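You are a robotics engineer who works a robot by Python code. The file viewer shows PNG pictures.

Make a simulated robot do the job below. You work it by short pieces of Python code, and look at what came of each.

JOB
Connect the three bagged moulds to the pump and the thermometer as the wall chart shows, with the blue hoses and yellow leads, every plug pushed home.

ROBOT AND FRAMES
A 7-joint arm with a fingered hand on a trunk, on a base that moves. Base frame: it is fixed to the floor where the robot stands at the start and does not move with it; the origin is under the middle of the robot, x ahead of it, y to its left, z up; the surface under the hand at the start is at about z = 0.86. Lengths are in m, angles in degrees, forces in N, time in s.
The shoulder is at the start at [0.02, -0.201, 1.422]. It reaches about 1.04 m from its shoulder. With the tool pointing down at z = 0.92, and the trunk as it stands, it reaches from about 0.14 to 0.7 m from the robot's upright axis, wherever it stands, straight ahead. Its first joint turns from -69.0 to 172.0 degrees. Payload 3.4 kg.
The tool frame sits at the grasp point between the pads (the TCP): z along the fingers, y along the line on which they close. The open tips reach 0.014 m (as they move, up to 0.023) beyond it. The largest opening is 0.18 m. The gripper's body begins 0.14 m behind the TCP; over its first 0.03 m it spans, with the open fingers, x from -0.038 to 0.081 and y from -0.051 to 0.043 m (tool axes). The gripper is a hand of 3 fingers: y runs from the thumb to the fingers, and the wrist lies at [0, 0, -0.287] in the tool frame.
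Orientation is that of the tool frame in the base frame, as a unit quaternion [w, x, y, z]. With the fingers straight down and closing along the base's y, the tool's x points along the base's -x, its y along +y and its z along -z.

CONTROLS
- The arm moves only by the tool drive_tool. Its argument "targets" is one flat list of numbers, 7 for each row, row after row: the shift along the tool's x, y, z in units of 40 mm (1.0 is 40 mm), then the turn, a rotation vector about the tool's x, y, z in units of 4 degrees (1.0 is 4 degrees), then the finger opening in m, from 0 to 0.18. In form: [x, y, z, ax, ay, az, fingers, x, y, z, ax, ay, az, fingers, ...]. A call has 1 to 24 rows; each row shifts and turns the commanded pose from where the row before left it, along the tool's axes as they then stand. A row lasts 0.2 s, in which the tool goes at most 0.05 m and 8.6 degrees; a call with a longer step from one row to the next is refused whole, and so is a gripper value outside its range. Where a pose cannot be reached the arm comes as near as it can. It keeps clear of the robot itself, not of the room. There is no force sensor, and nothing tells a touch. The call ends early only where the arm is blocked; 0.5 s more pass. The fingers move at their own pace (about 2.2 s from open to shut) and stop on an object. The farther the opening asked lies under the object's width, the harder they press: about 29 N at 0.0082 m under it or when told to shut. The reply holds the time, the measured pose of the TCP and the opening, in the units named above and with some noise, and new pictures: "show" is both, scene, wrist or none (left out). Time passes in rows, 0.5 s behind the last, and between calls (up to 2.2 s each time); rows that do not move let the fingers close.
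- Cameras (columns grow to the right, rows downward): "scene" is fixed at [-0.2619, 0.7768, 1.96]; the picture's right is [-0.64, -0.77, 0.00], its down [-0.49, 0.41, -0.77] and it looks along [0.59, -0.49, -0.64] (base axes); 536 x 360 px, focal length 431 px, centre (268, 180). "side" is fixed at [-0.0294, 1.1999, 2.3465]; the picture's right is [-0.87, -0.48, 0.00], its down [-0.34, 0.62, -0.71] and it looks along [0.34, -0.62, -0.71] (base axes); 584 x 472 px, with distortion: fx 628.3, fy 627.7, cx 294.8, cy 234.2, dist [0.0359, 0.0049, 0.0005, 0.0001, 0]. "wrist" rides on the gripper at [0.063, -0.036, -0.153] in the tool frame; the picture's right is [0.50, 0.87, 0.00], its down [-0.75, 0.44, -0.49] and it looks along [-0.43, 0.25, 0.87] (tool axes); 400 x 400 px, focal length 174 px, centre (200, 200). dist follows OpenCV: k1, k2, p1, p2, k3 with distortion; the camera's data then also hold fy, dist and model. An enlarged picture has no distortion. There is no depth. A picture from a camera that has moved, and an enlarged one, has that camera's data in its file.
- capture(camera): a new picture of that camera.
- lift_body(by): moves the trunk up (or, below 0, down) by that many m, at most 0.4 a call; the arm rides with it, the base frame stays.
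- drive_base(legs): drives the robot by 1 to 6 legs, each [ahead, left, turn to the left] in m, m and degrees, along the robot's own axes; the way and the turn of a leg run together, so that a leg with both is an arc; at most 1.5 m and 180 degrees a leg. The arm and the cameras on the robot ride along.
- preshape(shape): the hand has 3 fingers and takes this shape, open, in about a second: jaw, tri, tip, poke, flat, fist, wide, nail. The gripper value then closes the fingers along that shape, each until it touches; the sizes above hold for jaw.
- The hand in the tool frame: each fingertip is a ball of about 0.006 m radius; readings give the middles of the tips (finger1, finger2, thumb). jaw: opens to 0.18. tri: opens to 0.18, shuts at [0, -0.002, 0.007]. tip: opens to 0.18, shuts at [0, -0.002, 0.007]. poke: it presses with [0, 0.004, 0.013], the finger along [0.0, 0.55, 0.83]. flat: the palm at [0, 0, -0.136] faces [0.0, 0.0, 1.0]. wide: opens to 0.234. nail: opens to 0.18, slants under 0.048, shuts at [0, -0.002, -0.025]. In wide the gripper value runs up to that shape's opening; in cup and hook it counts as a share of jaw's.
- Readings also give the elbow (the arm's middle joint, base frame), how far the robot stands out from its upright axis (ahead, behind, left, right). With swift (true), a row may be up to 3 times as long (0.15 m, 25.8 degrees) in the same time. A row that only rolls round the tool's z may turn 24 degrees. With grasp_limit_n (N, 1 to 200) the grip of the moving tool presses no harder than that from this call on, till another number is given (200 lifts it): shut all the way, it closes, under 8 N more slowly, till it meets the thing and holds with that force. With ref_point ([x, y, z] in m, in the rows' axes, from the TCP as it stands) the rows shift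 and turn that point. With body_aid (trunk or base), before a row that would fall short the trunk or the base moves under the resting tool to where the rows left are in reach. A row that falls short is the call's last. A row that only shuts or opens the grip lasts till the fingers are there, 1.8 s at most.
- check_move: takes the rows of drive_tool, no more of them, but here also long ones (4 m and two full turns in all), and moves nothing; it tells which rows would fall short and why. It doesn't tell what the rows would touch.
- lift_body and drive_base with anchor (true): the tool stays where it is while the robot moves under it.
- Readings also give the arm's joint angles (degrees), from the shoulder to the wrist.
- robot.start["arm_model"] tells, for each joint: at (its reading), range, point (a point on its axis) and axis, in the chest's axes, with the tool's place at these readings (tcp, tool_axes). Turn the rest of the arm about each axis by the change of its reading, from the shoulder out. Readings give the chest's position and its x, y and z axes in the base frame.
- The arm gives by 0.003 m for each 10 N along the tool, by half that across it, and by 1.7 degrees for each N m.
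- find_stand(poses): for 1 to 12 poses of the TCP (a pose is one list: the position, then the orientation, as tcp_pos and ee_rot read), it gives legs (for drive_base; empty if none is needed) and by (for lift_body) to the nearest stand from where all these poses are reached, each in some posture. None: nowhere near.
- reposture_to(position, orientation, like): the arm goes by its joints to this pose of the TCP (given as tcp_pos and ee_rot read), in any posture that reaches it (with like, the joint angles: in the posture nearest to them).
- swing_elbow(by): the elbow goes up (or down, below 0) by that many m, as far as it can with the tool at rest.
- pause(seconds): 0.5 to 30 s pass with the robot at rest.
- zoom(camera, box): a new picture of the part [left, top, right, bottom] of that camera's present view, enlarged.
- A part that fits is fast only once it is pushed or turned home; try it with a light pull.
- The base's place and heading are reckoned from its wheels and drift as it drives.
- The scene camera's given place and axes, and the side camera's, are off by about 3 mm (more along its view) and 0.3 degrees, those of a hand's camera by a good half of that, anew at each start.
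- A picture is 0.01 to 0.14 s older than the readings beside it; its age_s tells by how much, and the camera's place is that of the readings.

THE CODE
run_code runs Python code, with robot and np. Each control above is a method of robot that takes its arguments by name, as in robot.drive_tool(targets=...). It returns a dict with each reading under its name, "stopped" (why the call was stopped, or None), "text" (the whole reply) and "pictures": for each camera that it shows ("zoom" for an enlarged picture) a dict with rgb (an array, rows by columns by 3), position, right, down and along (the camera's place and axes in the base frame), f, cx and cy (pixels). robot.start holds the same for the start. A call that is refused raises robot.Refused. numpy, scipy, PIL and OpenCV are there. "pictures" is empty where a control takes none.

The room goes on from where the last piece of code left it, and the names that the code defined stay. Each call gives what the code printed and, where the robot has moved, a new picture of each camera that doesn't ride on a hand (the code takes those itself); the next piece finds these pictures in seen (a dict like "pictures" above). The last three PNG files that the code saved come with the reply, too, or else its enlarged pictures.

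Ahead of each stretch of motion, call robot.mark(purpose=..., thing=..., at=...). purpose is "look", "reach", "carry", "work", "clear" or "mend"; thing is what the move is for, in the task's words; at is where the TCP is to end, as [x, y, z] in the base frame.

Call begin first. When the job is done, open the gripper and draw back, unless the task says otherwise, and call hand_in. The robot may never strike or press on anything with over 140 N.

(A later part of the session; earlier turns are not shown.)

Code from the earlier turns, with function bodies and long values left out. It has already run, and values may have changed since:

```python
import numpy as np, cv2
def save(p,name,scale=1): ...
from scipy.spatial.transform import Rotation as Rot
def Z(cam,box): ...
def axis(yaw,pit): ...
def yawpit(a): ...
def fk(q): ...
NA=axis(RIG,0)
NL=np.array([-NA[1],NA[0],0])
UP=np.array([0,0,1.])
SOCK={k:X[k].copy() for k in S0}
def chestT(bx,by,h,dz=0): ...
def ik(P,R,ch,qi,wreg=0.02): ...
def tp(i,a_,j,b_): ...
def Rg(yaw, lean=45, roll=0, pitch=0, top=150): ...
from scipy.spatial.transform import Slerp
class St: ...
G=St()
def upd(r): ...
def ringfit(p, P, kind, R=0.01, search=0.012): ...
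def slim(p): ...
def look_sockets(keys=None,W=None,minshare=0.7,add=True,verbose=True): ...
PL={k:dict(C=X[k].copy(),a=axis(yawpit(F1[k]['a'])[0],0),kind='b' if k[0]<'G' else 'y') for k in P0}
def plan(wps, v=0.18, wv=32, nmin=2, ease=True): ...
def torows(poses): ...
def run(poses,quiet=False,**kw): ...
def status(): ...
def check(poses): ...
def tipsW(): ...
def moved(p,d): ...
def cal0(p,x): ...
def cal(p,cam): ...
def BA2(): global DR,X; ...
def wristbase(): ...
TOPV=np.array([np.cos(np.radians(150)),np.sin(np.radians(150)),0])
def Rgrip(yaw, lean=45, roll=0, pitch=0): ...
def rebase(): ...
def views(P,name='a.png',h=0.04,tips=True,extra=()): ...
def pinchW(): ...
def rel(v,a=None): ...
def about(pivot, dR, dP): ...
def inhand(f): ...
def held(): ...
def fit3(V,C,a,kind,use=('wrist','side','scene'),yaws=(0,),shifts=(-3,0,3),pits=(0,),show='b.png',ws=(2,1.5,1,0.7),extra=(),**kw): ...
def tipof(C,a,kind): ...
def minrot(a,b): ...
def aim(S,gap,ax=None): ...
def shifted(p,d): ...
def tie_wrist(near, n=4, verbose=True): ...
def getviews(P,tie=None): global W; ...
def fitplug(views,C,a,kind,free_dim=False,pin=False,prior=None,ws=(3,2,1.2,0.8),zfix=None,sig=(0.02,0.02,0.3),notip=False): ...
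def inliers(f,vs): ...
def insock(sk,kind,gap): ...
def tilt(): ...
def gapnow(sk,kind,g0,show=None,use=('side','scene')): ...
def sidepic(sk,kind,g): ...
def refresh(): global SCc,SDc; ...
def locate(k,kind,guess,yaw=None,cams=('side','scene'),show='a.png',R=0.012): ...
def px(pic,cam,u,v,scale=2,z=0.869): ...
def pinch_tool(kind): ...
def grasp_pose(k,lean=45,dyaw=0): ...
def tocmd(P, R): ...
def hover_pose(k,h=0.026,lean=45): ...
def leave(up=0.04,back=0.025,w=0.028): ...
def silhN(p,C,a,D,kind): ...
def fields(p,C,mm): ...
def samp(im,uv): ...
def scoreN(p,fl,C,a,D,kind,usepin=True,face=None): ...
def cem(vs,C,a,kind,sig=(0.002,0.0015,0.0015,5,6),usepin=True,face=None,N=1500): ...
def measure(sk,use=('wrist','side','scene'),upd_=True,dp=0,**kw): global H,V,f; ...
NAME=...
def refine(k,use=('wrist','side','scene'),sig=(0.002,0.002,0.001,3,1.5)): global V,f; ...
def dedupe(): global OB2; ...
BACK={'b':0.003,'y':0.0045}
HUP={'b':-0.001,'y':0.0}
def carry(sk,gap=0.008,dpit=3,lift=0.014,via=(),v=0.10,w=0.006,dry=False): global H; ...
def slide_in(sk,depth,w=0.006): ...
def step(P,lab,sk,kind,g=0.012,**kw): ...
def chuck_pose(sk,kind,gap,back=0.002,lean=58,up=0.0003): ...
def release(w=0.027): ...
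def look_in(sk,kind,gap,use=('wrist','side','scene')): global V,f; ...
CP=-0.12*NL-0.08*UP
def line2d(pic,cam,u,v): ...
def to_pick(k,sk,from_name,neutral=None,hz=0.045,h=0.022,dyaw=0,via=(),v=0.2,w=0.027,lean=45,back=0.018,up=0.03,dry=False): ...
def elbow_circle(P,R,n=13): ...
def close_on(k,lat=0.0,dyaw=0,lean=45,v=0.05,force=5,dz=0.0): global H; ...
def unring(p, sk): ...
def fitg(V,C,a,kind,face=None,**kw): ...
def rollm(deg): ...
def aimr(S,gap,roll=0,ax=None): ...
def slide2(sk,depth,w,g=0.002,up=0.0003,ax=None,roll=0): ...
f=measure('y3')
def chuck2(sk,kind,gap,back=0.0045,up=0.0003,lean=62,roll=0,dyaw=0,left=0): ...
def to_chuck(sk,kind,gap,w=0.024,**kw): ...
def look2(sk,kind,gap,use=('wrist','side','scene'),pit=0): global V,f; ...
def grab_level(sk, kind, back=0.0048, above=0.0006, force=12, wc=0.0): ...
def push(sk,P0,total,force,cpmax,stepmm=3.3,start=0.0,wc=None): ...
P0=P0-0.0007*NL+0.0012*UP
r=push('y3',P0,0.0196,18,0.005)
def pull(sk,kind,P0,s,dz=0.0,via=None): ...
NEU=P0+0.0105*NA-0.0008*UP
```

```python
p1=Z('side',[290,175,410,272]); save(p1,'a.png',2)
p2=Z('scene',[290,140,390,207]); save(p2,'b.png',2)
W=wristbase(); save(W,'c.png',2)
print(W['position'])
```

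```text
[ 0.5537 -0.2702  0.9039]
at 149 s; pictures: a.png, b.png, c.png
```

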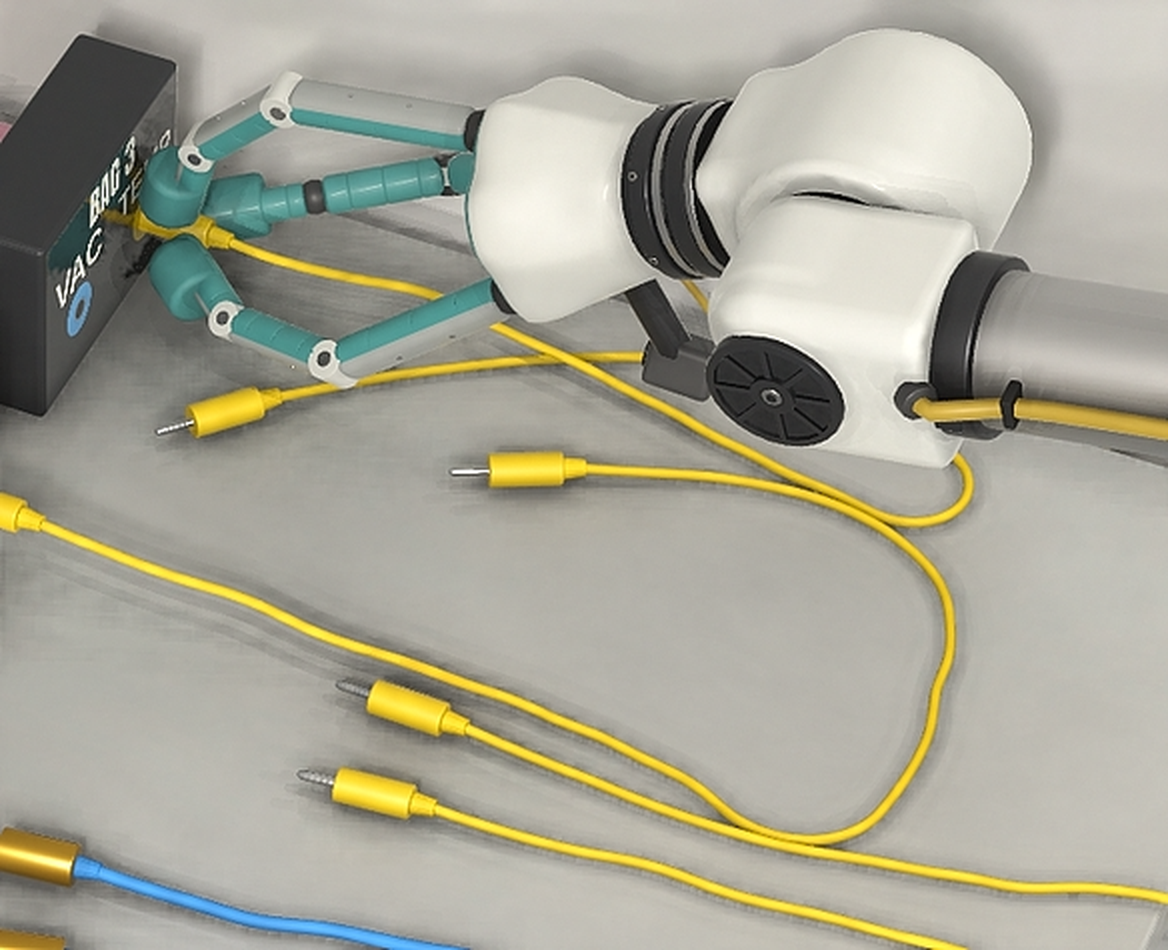

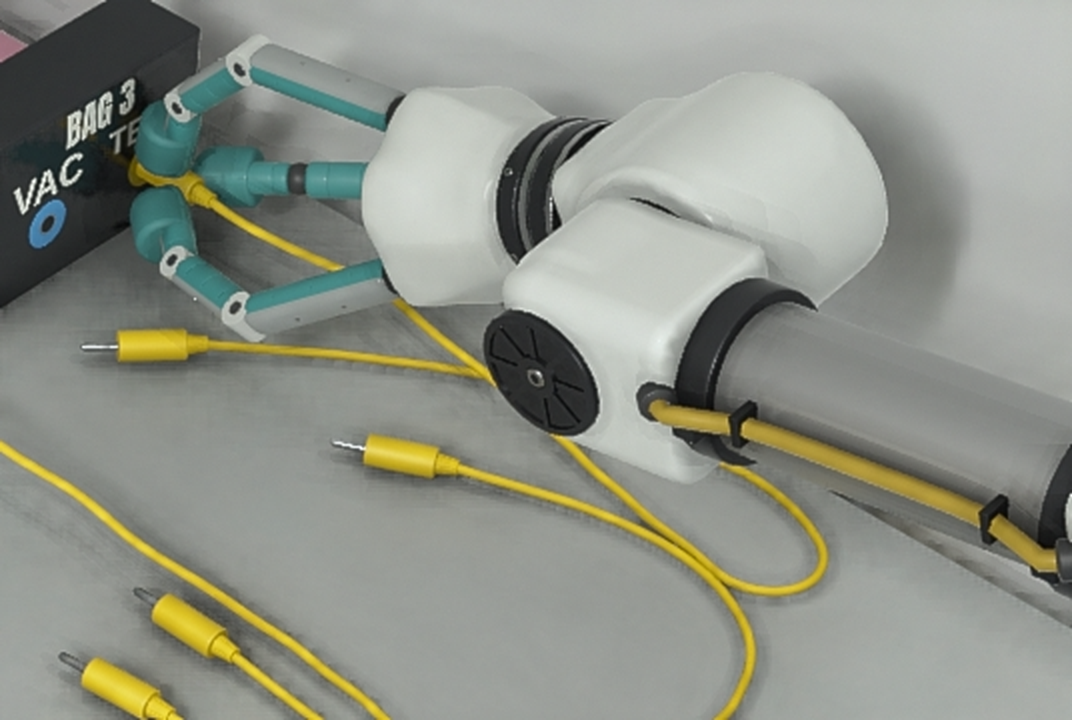

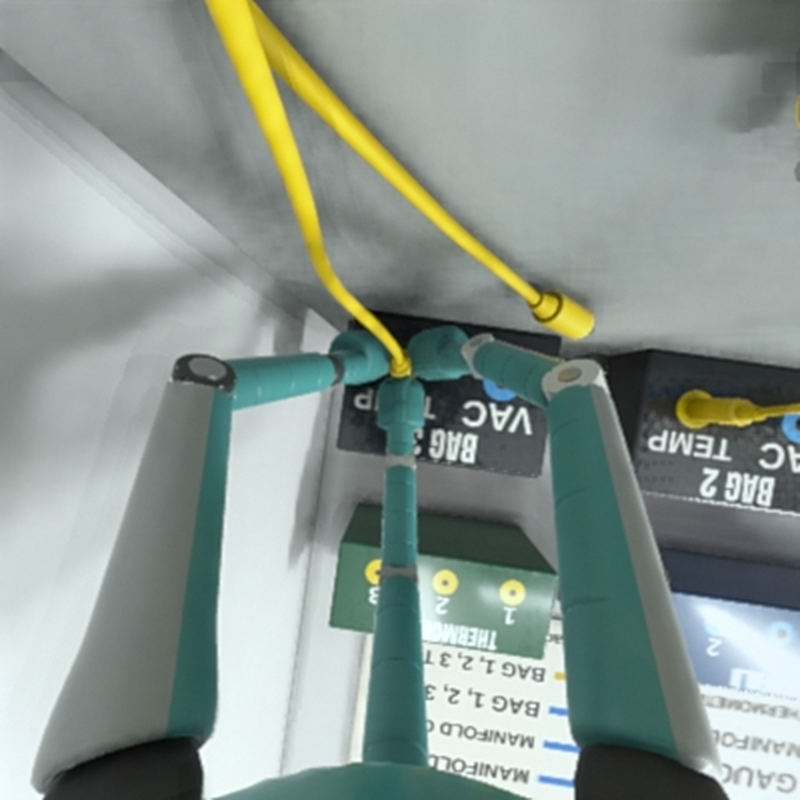

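```python
p=PL['M2']; a=p['a']; l=np.cross(UP,a); hy=np.radians(11)
Rh=Rg(hy,45); hl=np.array([-np.sin(hy),np.cos(hy),0])
w=0.028; rr=0.0197
rt=p['C']-0.034*a-0.0125*l
mid=rt+0.866*rr*hl
Pd=mid-Rh@(-TOPV*rr/2+np.array([0,0,0.007]))   # lower tips at plug-axis height
OFFR=np.array([0.0047,0.0015,-0.0012])
Ph=Pd+0.024*UP+OFFR
first=[(NEU,G.cR.copy(),G.cw),(NEU,G.cR.copy(),0.024)]
keep=G.cp.copy(),G.cw; G.cp,G.cw=NEU.copy(),0.024
Rs=Slerp([0,1],Rot.from_matrix([G.cR,Rh]))
p1=NEU+0.028*UP-0.02*NA+0.004*NL
path=plan([(p1,Rs([0.2]).as_matrix()[0],0.026),(Ph+0.012*UP+0.008*NA-0.004*NL,Rs([0.85]).as_matrix()[0],w),(Ph,Rh,w)],v=0.10); G.cp,G.cw=keep
print(Pd,Pd-0.287*Rh[:,2]); check(first+path)
robot.mark(purpose='clear',thing=NAME['y3'],at=[float(x) for x in p1]); run(first,quiet=True)
robot.mark(purpose='reach',thing=NAME['t3'],at=[float(x) for x in Ph]); r=run(path+[path[-1]]); print(r['stands out'])
locate('M2','y',PL['M2']['C'],49,show=None); refine('M2')
p1_=Z('side',[290,175,410,272]); save(p1_,'a.png',2)
W=wristbase(); save(W,'c.png',2)
```

```text
[ 0.66958013 -0.222108    0.87941503] [ 0.47036906 -0.26083071  1.08235468]
9 rows; every row is in reach
fingertips at the last pose, as now bent (base frame): [[0.669, -0.212, 0.895], [0.678, -0.219, 0.905], [0.671, -0.23, 0.896]]
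t 153.8 tcp [ 0.6695 -0.2207  0.903 ] lag mm (axis,left,up) [-4.8  0.2  0.8] rot [-0.08 -0.53 -0.04] w 0.0273
   tips r [20.2 19.9 20. ] z [6.7 7.  8.2] q [5.4, 50.3, -12.2, 84.4, 49.5, -37.0, -59.0] elbow [0.1027, -0.2316, 1.177]
[0.663, 0.278, 0.256, 0.63]
M2 [ 0.6835 -0.2054  0.8675] 48.0 [41, 41]
wrist tie [ 0.7 -0.2  0.5] [('v3', np.float64(0.67)), ('y3', np.float64(0.81)), ('y2', np.float64(0.6)), ('t1', np.float64(1.0))]
C [ 0.6847 -0.2055  0.8673] yaw,pitch [51.2 -0.5] score 58.8 | plug - pinch [ 23.2  -3.7 -25. ]
moved [ 0.8 -1.  -0.2]
at 154 s; pictures: scene, side, b.png, a.png, c.png
```

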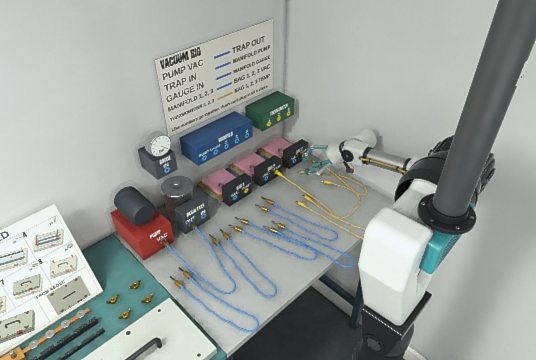

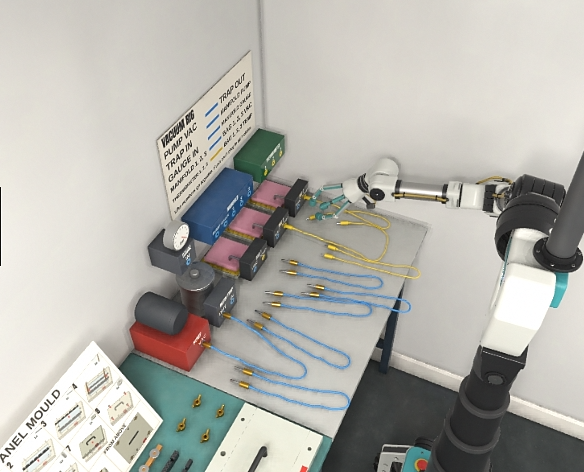

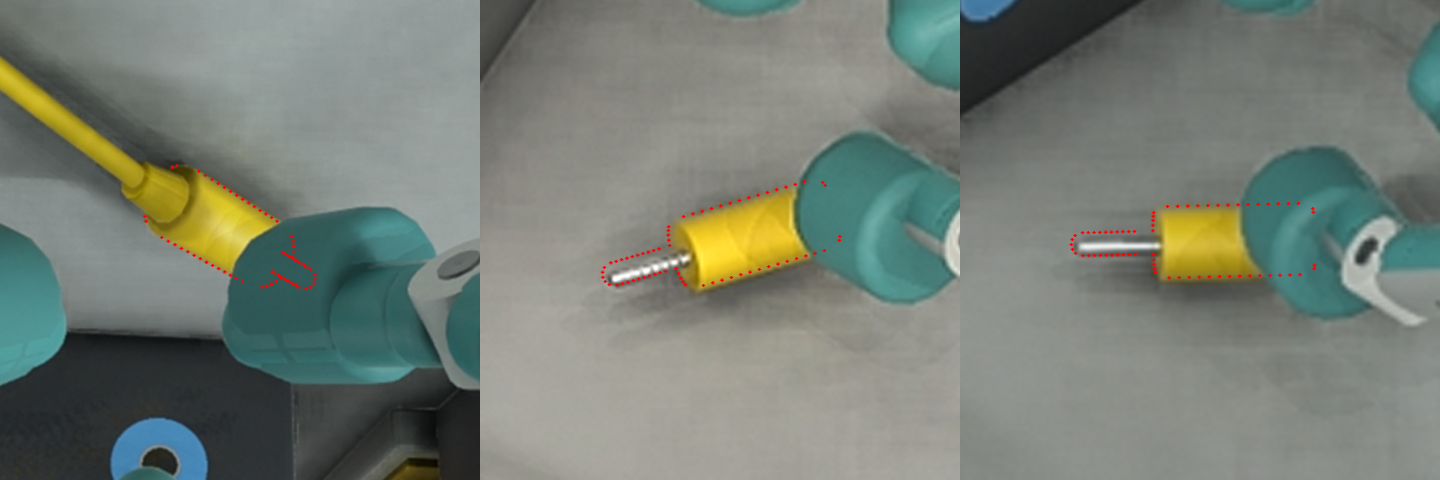

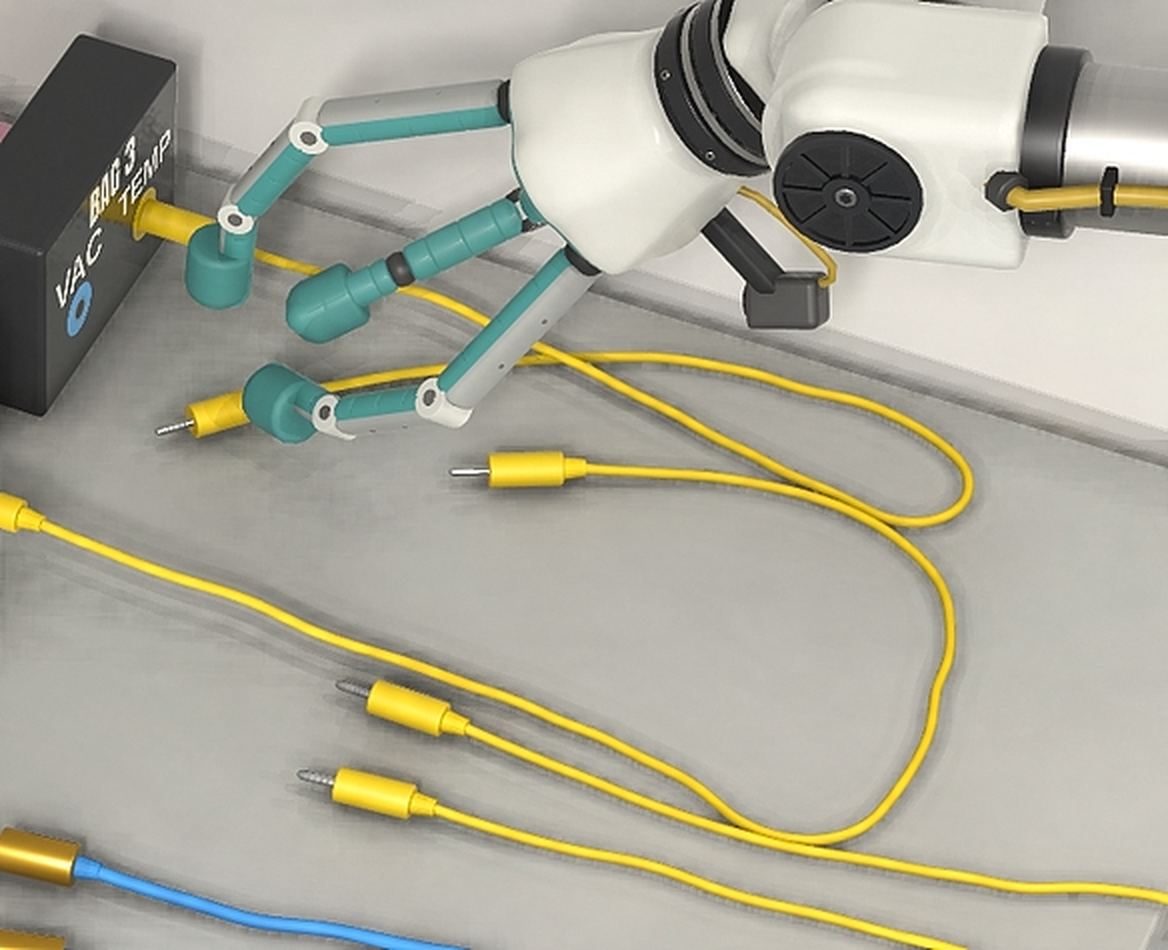

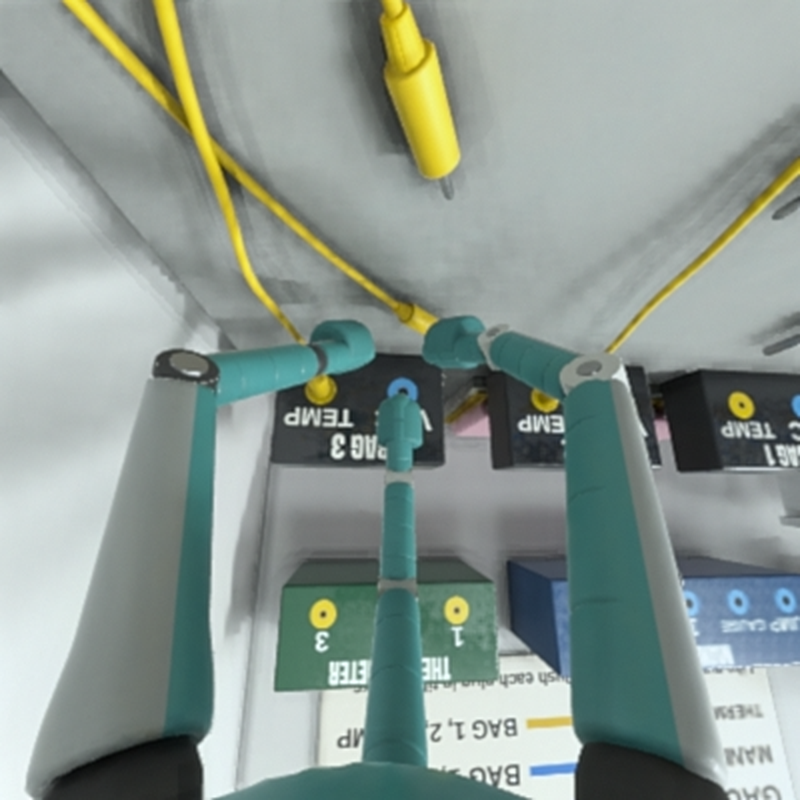

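```python
Pc,Rc=tocmd(Pd+0.0008*UP+np.array([0.001,-0.0005,0]),Rh)
sw=np.array([-0.40,0.916,0])
path=plan([(Pc+0.004*UP,Rc,w),(Pc+0.003*sw,Rc,w),(Pc+0.023*sw,Rc,w)],v=0.045)
robot.mark(purpose='reach',thing=NAME['t3'],at=[float(x) for x in path[-1][0]])
r=run(path); print(r['stands out'],tilt())
p1_=Z('side',[290,175,410,272]); save(p1_,'a.png',2)
W=wristbase(); save(W,'c.png',2)
locate('M2','y',PL['M2']['C'],30,show='b.png')
```

```text
t 155.6 tcp [ 0.6631 -0.2021  0.8805] lag mm (axis,left,up) [-3.8 -0.4  2.7] rot [-0.41 -0.05 -0.43] w 0.0278
   tips r [20.2 19.9 20.5] z [6.7 7.  6.4] q [4.9, 47.7, -13.1, 84.1, 45.7, -36.4, -57.2] elbow [0.1038, -0.2236, 1.1616]
[0.659, 0.278, 0.256, 0.611] 0.0021
M2 [ 0.6795 -0.1923  0.8675] 41.0 [39, 48]
at 156 s; pictures: scene, side, a.png, c.png, b.png
```

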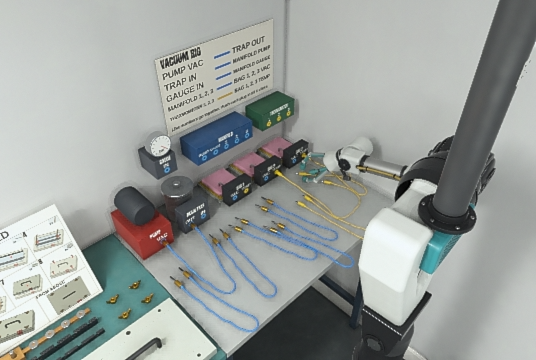

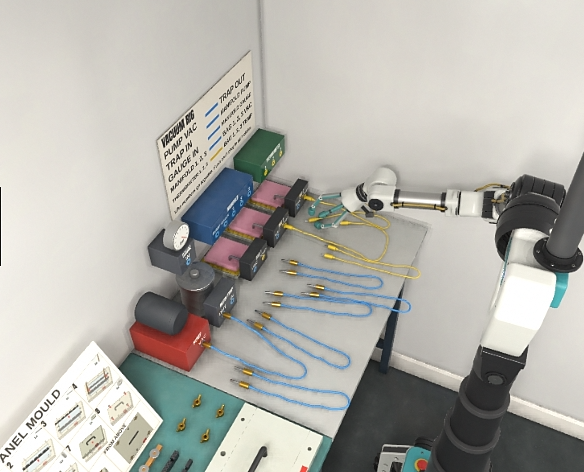

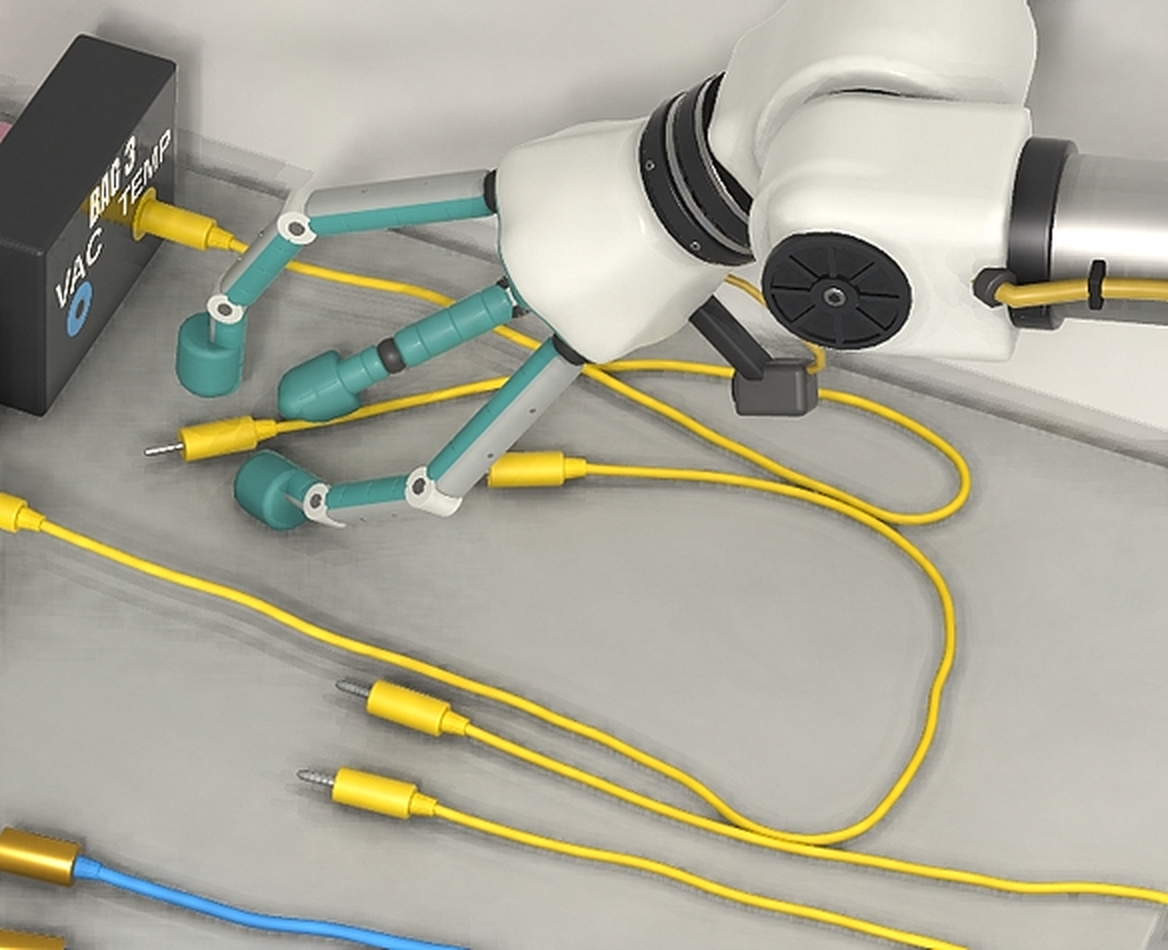

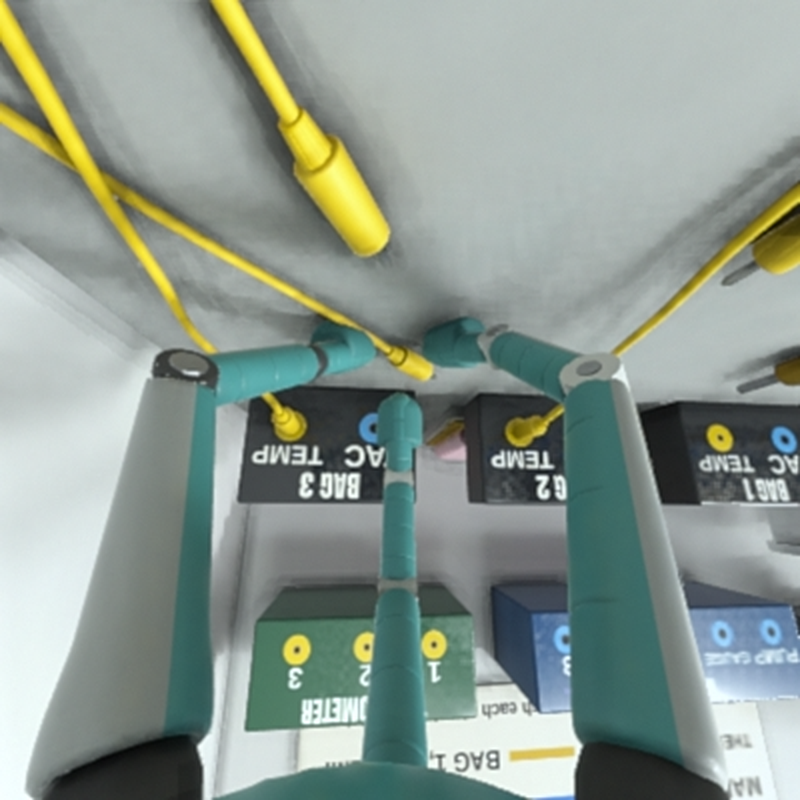

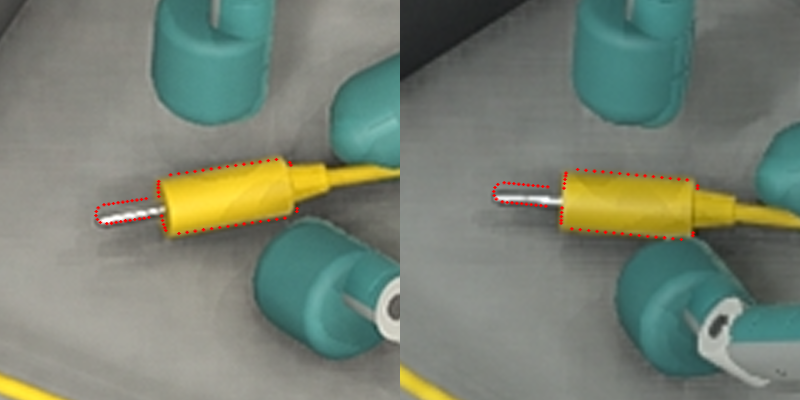

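```python
wristbase()
rtip=G.p+G.R@(-TOPV*0.02/2+np.array([0,0,0.007]))-0.866*0.02*hl
dR=Rot.from_euler('z',17,degrees=True).as_matrix()
P,R=about(rtip,dR,0.030*np.array([-0.35,0.937,0])+0.0004*UP)
r=run(plan([(P,R,w)],v=0.045,wv=25)); print(r['stands out'],tilt())
p1_=Z('side',[290,175,410,272]); save(p1_,'a.png',2)
locate('M2','y',[0.671,-0.165],36,show=None); refine('M2')
```

```text
t 157.3 tcp [ 0.6478 -0.1755  0.88  ] lag mm (axis,left,up) [-3.6 -0.8  1.8] rot [-0.35 -0.26 -0.25] w 0.0278
   tips r [20.2 19.9 21. ] z [6.7 7.  7.4] q [8.1, 55.4, -19.7, 82.5, 74.5, -35.1, -86.1] elbow [0.1158, -0.2482, 1.2001]
[0.648, 0.278, 0.256, 0.63] 0.0022
M2 [ 0.6657 -0.163   0.8675] 53.5 [46, 43]
wrist tie [ 0.3  0.1 -0.2] [('v3', np.float64(1.0)), ('v2', np.float64(1.0)), ('t1', np.float64(1.0)), ('t2', np.float64(1.0))]
C [ 0.6663 -0.1631  0.8679] yaw,pitch [51.9  1.2] score 64.5 | plug - pinch [23.  -8.4 -2.2]
moved [ 0.3 -0.6  0.4]
at 157 s; pictures: scene, side, a.png, b.png
```

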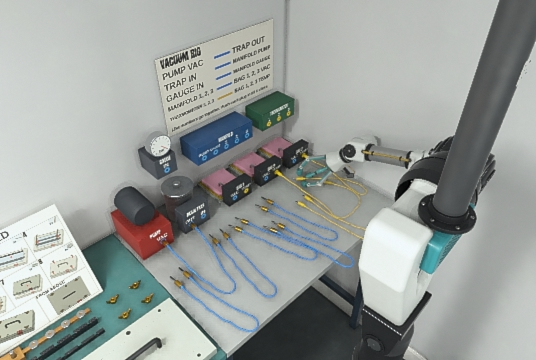

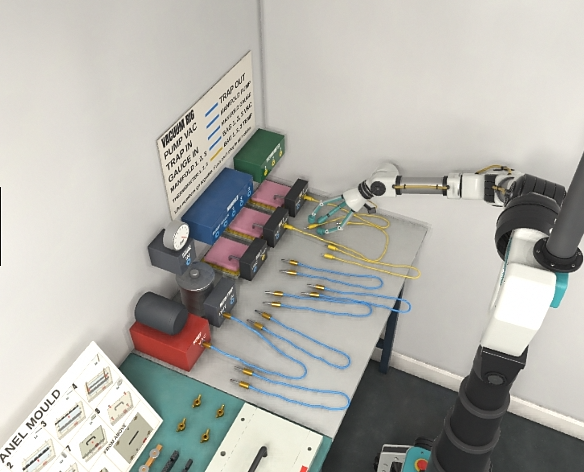

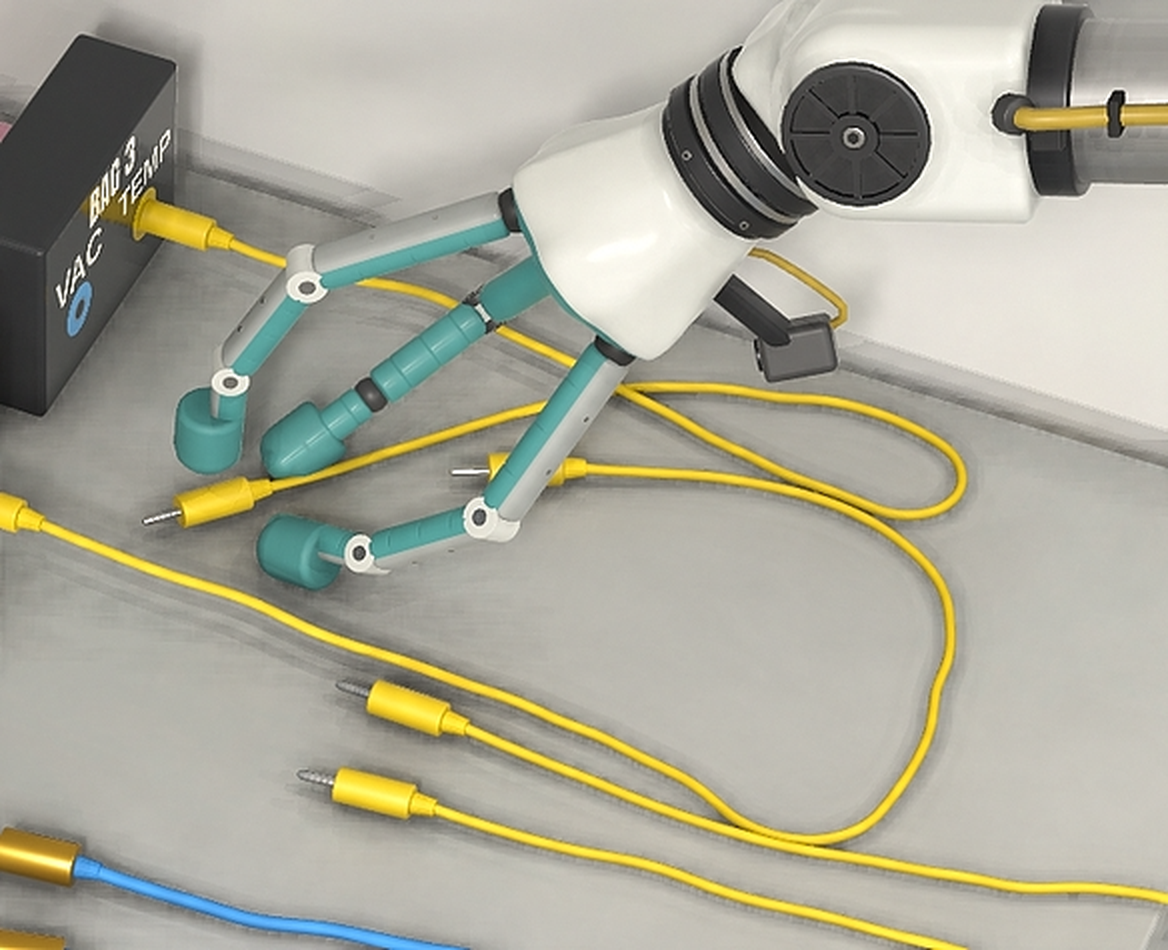

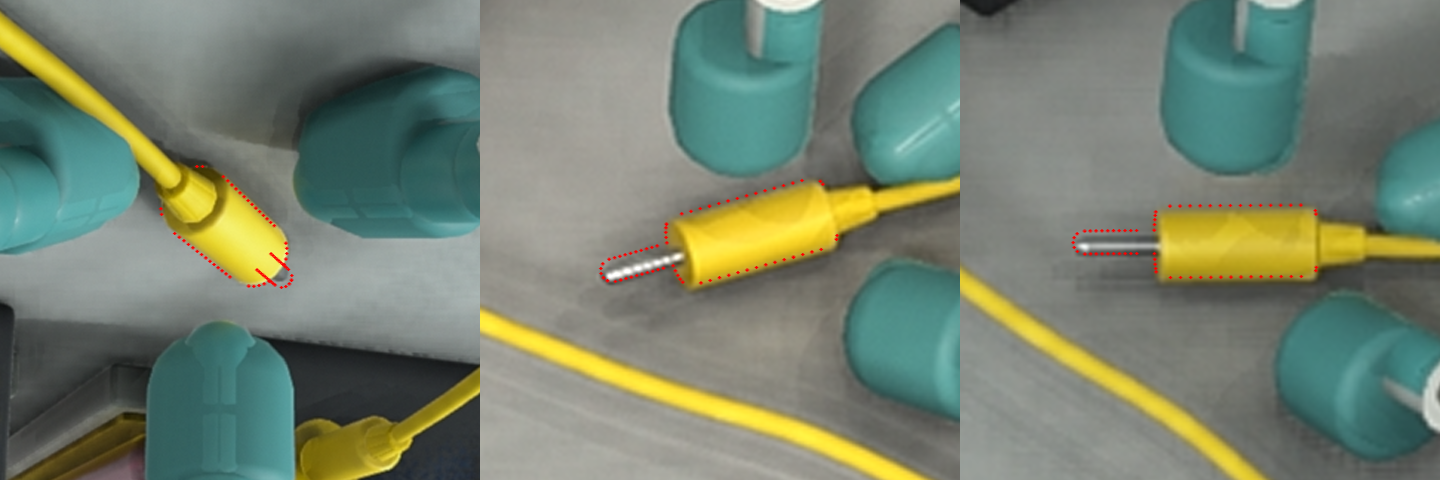

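```python
print([k for k in G.r.keys()])
def chest(r=None):
    r=G.r if r is None else r
    k=[k for k in r if k.startswith('chest') and k!='chest axes'][0]
    return np.array(r[k]),np.array(r['chest axes']).T
def predict(poses,q=None):
    t,Rc=chest(); q=np.radians(G.r['joint angles']) if q is None else q
    for P,R,*_ in poses:
        for it in range(4):
            p,r,js=fk(q); J=np.zeros((6,7))
            for i in range(7):
                d=q.copy(); d[i]+=1e-5; p2,r2,_=fk(d); J[:3,i]=(p2-p)/1e-5; J[3:,i]=Rot.from_matrix(r2@r.T).as_rotvec()/1e-5
            e=np.r_[Rc.T@(P-t)-p,Rot.from_matrix(Rc.T@R@r.T).as_rotvec()]
            q=q+np.linalg.pinv(J)@e
    p,r,js=fk(q); return np.degrees(q).round(1),(Rc@js[3]+t).round(3),(Rc@js[5]+t).round(3)
BP=np.array([-0.035,0.249]); BR=np.array([np.sin(np.radians(8.1)),-np.cos(np.radians(8.1))])
def rightof(P): return round(float((P[:2]-BP)@BR),3)
print(predict([(G.cp,G.cR)]),G.r['elbow'])
def gpose(k,lean=45,dyaw=0,roll=0,back=None):
    p=PL[k]; kind=p['kind']; y=yawpit(p['a'])[0]+np.radians(dyaw); R=Rg(y,lean,roll)
    b=BACK[kind] if back is None else back
    return p['C']-b*p['a']+(HUP[kind]+0.0098*abs(np.sin(np.radians(roll))))*UP-R@pinch_tool(kind),R
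for dy,ro in ((-12,-5),(-14,-3),(-10,-7)):
    P,R=gpose('M2',44,dy,ro); q,e,wr=predict(plan([(P,R,0.02)],v=0.05)); print(dy,ro,q,e,wr,rightof(e),rightof(wr))
print(rightof(np.array(G.r['elbow'])),rightof(G.p-0.287*G.R[:,2]))
```

```text
['stopped', 'text', 'clock', 'tcp_pos', 'ee_rot', 'width', 'shape', 'fingertips', 'joint angles', 'elbow', "joints allow a turn about the tool's z of", 'trunk travel left (down, up)', 'robot x, y, heading', 'stands out', 'chest position', 'chest axes', 'pictures']
(array([ 10.8,  54.3, -20.5,  79. ,  77.4, -36.5, -89.9]), array([ 0.124, -0.246,  1.198]), array([ 0.474, -0.271,  1.082])) [0.1158, -0.2482, 1.2001]
-12 -5 [  17.4   52.8  -22.4   72.2   85.3  -42.5 -110.7] [ 0.151 -0.235  1.199] [ 0.498 -0.281  1.084] 0.505 0.6
-14 -3 [  17.6   52.7  -22.2   72.1   85.1  -42.8 -107.8] [ 0.151 -0.234  1.199] [ 0.499 -0.281  1.084] 0.504 0.6
-10 -7 [  17.3   53.   -22.4   72.4   85.7  -42.2 -113.6] [ 0.15  -0.236  1.2  ] [ 0.497 -0.281  1.083] 0.506 0.6
0.513 0.584
at 157 s; pictures: none, as the robot has not moved
```

```python
P,R=gpose('M2',44,-12,-5); wpre=0.022
# with the fingers this far open the lower tips sit lower: keep them at bench height
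dz=(0.0039+0.575*wpre-0.0115)*(0.5*0.707+0.866*np.sin(np.radians(5)))
Pc,Rc=tocmd(P+(dz+0.0005)*UP,R)
l=np.cross(UP,PL['M2']['a'])
Rs=Slerp([0,1],Rot.from_matrix([G.cR,Rc]))
mid=(G.cp+Pc)/2-0.001*l
robot.mark(purpose='reach',thing=NAME['t3'],at=[float(x) for x in Pc])
r=run(plan([(mid,Rs([0.6]).as_matrix()[0],0.026),(Pc,Rc,wpre)],v=0.04,wv=22)); print(r['stands out'],tilt())
refine('M2',sig=(0.003,0.004,0.001,5,1.5))
```

```text
t 159.1 tcp [ 0.6638 -0.1674  0.8779] lag mm (axis,left,up) [-3.1 -0.9  0.9] rot [-0.07 -0.06 -0.27] w 0.0217
   tips r [15.8 16.6 17.9] z [6.7 7.2 7.2] q [16.5, 53.3, -21.8, 74.2, 84.1, -42.7, -108.5] elbow [0.1459, -0.2343, 1.2039]
[0.661, 0.278, 0.256, 0.652] 0.0025
wrist tie [-0.8  0.5  0.7] [('v3', np.float64(0.65)), ('v2', np.float64(1.0)), ('y3', np.float64(0.48)), ('y1', np.float64(1.0))]
C [ 0.6746 -0.1528  0.8678] yaw,pitch [57.6  0.7] score 58.5 | plug - pinch [19.  -1.7 -1.9]
moved [13.2 -0.2 -0.1]
at 159 s; pictures: scene, side, b.png
```

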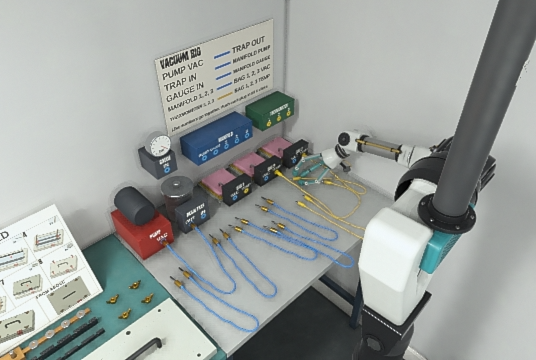

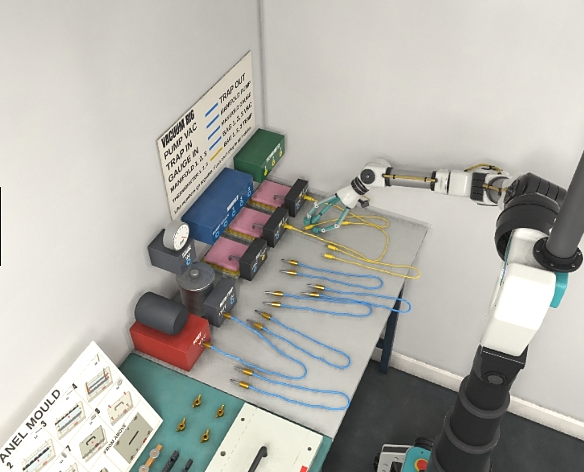

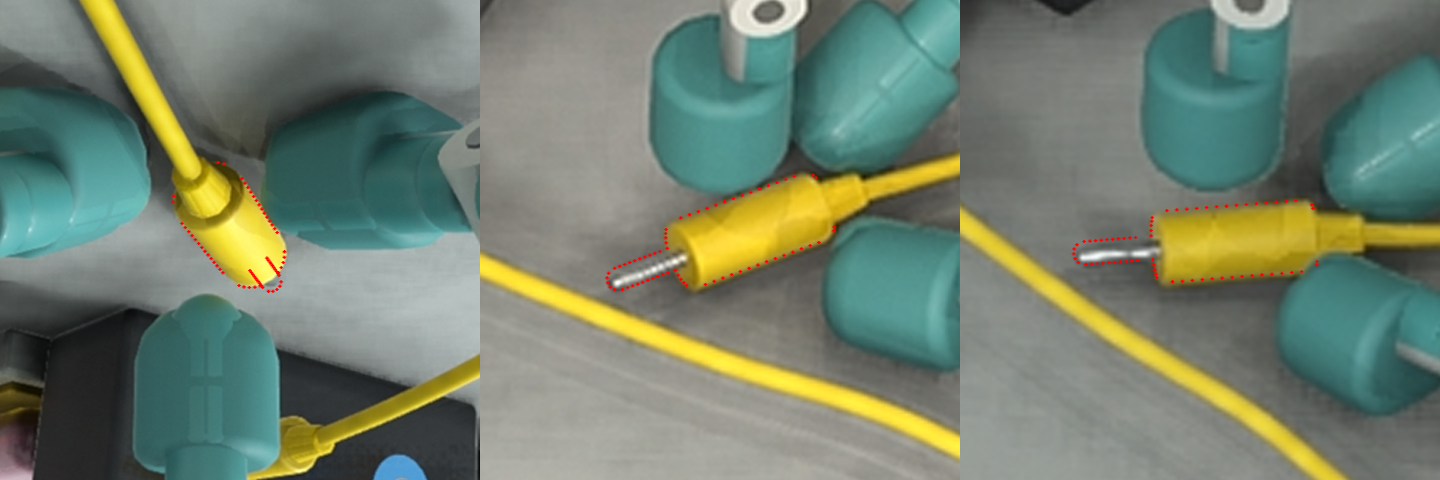

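```python
P,R=gpose('M2',44,-13,-5); wpre=0.021
Pc,Rc=tocmd(P,R); dz=(0.0039+0.575*wpre-0.0115)*(0.5*0.707+0.866*np.sin(np.radians(5)))
path=plan([(Pc+(dz-0.0002)*UP,Rc,wpre)],v=0.04,wv=22)
robot.mark(purpose='reach',thing=NAME['t3'],at=[float(x) for x in Pc])
r=run(path); print(r['stands out'],tilt())
refine('M2',sig=(0.003,0.003,0.001,5,1.5))
```

```text
t 160.4 tcp [ 0.6712 -0.1561  0.8788] lag mm (axis,left,up) [-4.2  0.5  2. ] rot [-0.29 -0.12 -0.4 ] w 0.0217
   tips r [16.  16.6 17.9] z [7.  7.2 7.2] q [20.5, 51.3, -22.0, 69.5, 87.5, -46.8, -117.3] elbow [0.1623, -0.2244, 1.1975]
[0.669, 0.278, 0.256, 0.66] 0.0022
wrist tie [-0.2 -0.3 -0.8] [('v2', np.float64(1.0)), ('y3', np.float64(0.77)), ('y1', np.float64(1.0)), ('t1', np.float64(1.0))]
C [ 0.6749 -0.153   0.8675] yaw,pitch [58.7  1.3] score 66.9 | plug - pinch [ 7.1  0.6 -1.9]
moved [ 0.  -0.4 -0.3]
at 160 s; pictures: scene, side, b.png
```

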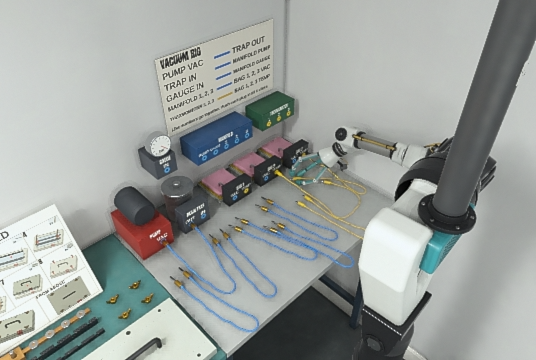

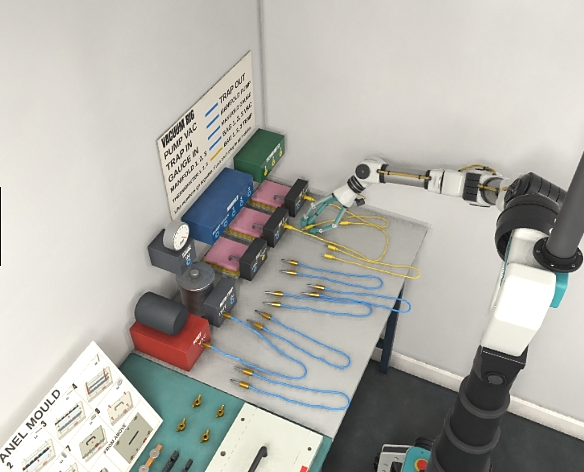

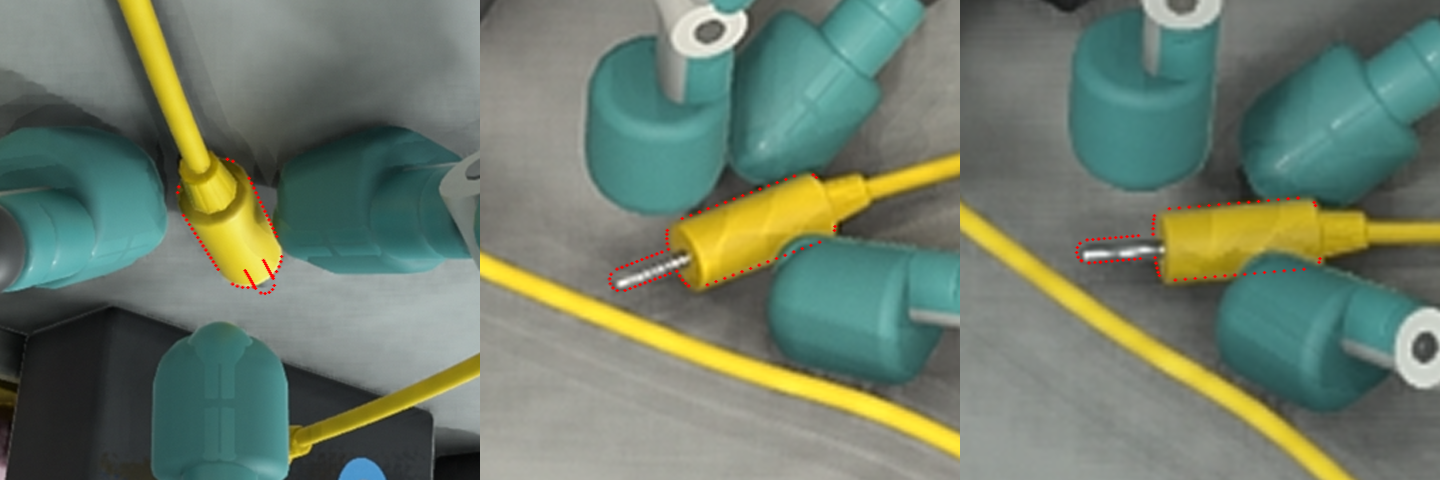

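```python
Pc2=Pc+0.001*PL['M2']['a']-0.0006*UP
r=run([(Pc2+0.001*UP,Rc,0.018),(Pc2,Rc,0.0055),(Pc2,Rc,0.0055)],grasp_limit_n=5); print(tilt(),r['stands out'])
wristbase(); H=dict(C=G.R.T@(PL['M2']['C']+0.0005*PL['M2']['a']-G.p),a=G.R.T@axis(np.radians(53),0),kind='y')
f=measure(None,sig=(0.003,0.002,0.001,6,3))
print('hand yaw',np.degrees(np.arctan2(G.R[1,2],G.R[0,2])))
```

```text
t 161.7 tcp [ 0.6719 -0.1562  0.8753] lag mm (axis,left,up) [-4.  -0.5  0.8] rot [-0.28 -0.23 -0.43] w 0.0147
   tips r [11.5  8.  11.8] z [6.2 6.1 7.1] q [20.5, 51.0, -22.0, 69.1, 87.4, -46.5, -117.7] elbow [0.1661, -0.2227, 1.1979]
0.0025 [0.666, 0.278, 0.256, 0.659]
wrist tie [-0.6 -0.1 -1. ] [('v2', np.float64(1.0)), ('y3', np.float64(0.77)), ('y1', np.float64(1.0)), ('t1', np.float64(0.75))]
C [ 0.6747 -0.1524  0.8673] yaw,pitch [56.7  1.9] score 52.1 | plug - pinch [ 4.1  0.2 -1.8]
in hand change [0.2 0.3 0.8] lean_eff 40.0 dw [ 0.2 -0.2  0.3]
hand yaw 39.019619983386605
at 162 s; pictures: scene, side, b.png
```

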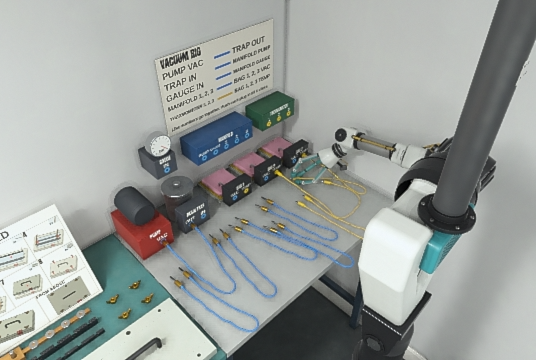

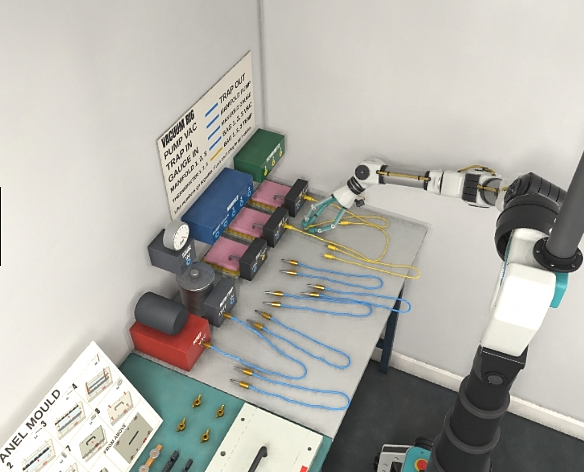

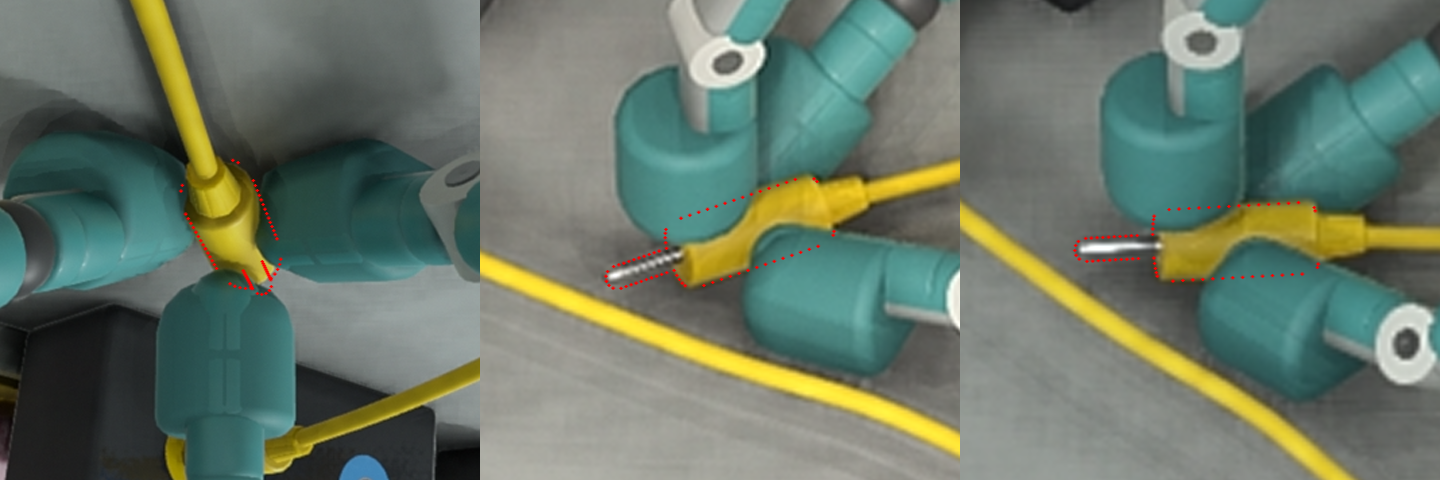

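```python
via=[((0.680,-0.168,0.965),0.6),((0.748,-0.238,1.045),0.97)]
path=carry('t3',gap=0.010,dpit=0,lift=0.022,via=via,w=0.0055,v=0.12,dry=True)
print([rightof(P-0.287*R[:,2]) for P,R,_ in path]); print(predict(path))
r=carry('t3',gap=0.010,dpit=0,lift=0.022,via=via,w=0.0055,v=0.12)
print(r['stands out'],tilt())
f=measure('t3',sig=(0.003,0.002,0.002,6,6))
p1_=Z('side',[250,130,410,259]); save(p1_,'a.png',2)
```

```text
16 rows; every row is in reach
fingertips at the last pose, as now bent (base frame): [[0.796, -0.245, 1.053], [0.804, -0.256, 1.062], [0.793, -0.266, 1.053]]
[0.606, 0.598, 0.579, 0.56, 0.541, 0.523, 0.511, 0.51, 0.515, 0.521, 0.526, 0.528, 0.536, 0.541, 0.543, 0.543]
(array([ 39.9,  44.6, -25.2,  69.4,  31.7, -59. , -40.6]), array([ 0.248, -0.183,  1.222]), array([ 0.61 , -0.208,  1.271]))
t 166.1 tcp [ 0.7927 -0.2543  1.0603] lag mm (axis,left,up) [-6.4 -0.7  0.4] rot [-0.29 -0.24 -0.28] w 0.0133
   tips r [10.1  6.7 13. ] z [6.6 5.7 7.6] q [37.1, 45.1, -22.9, 73.5, 30.0, -60.6, -39.2] elbow [0.2389, -0.1865, 1.2147]
[0.777, 0.278, 0.256, 0.65] 0.0035
wrist tie [-0.2 -0.  -1.4] [('t2', np.float64(0.52)), ('t1', np.float64(0.69)), ('y3', np.float64(0.79))]
C [ 0.7979 -0.2559  1.0503] yaw,pitch [-3.   3.1] score 47.8 | plug - pinch [ 3.6  0.3 -2.7]
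tip - socket [-11.6  -5.   -0.8] front-socket [-25.4  -3.3  -1.6]
in hand change [-0.  -1.6 -0.7] lean_eff 39.0 dw [ 0.  -0.1  0.1]
at 166 s; pictures: scene, side, b.png, a.png
```

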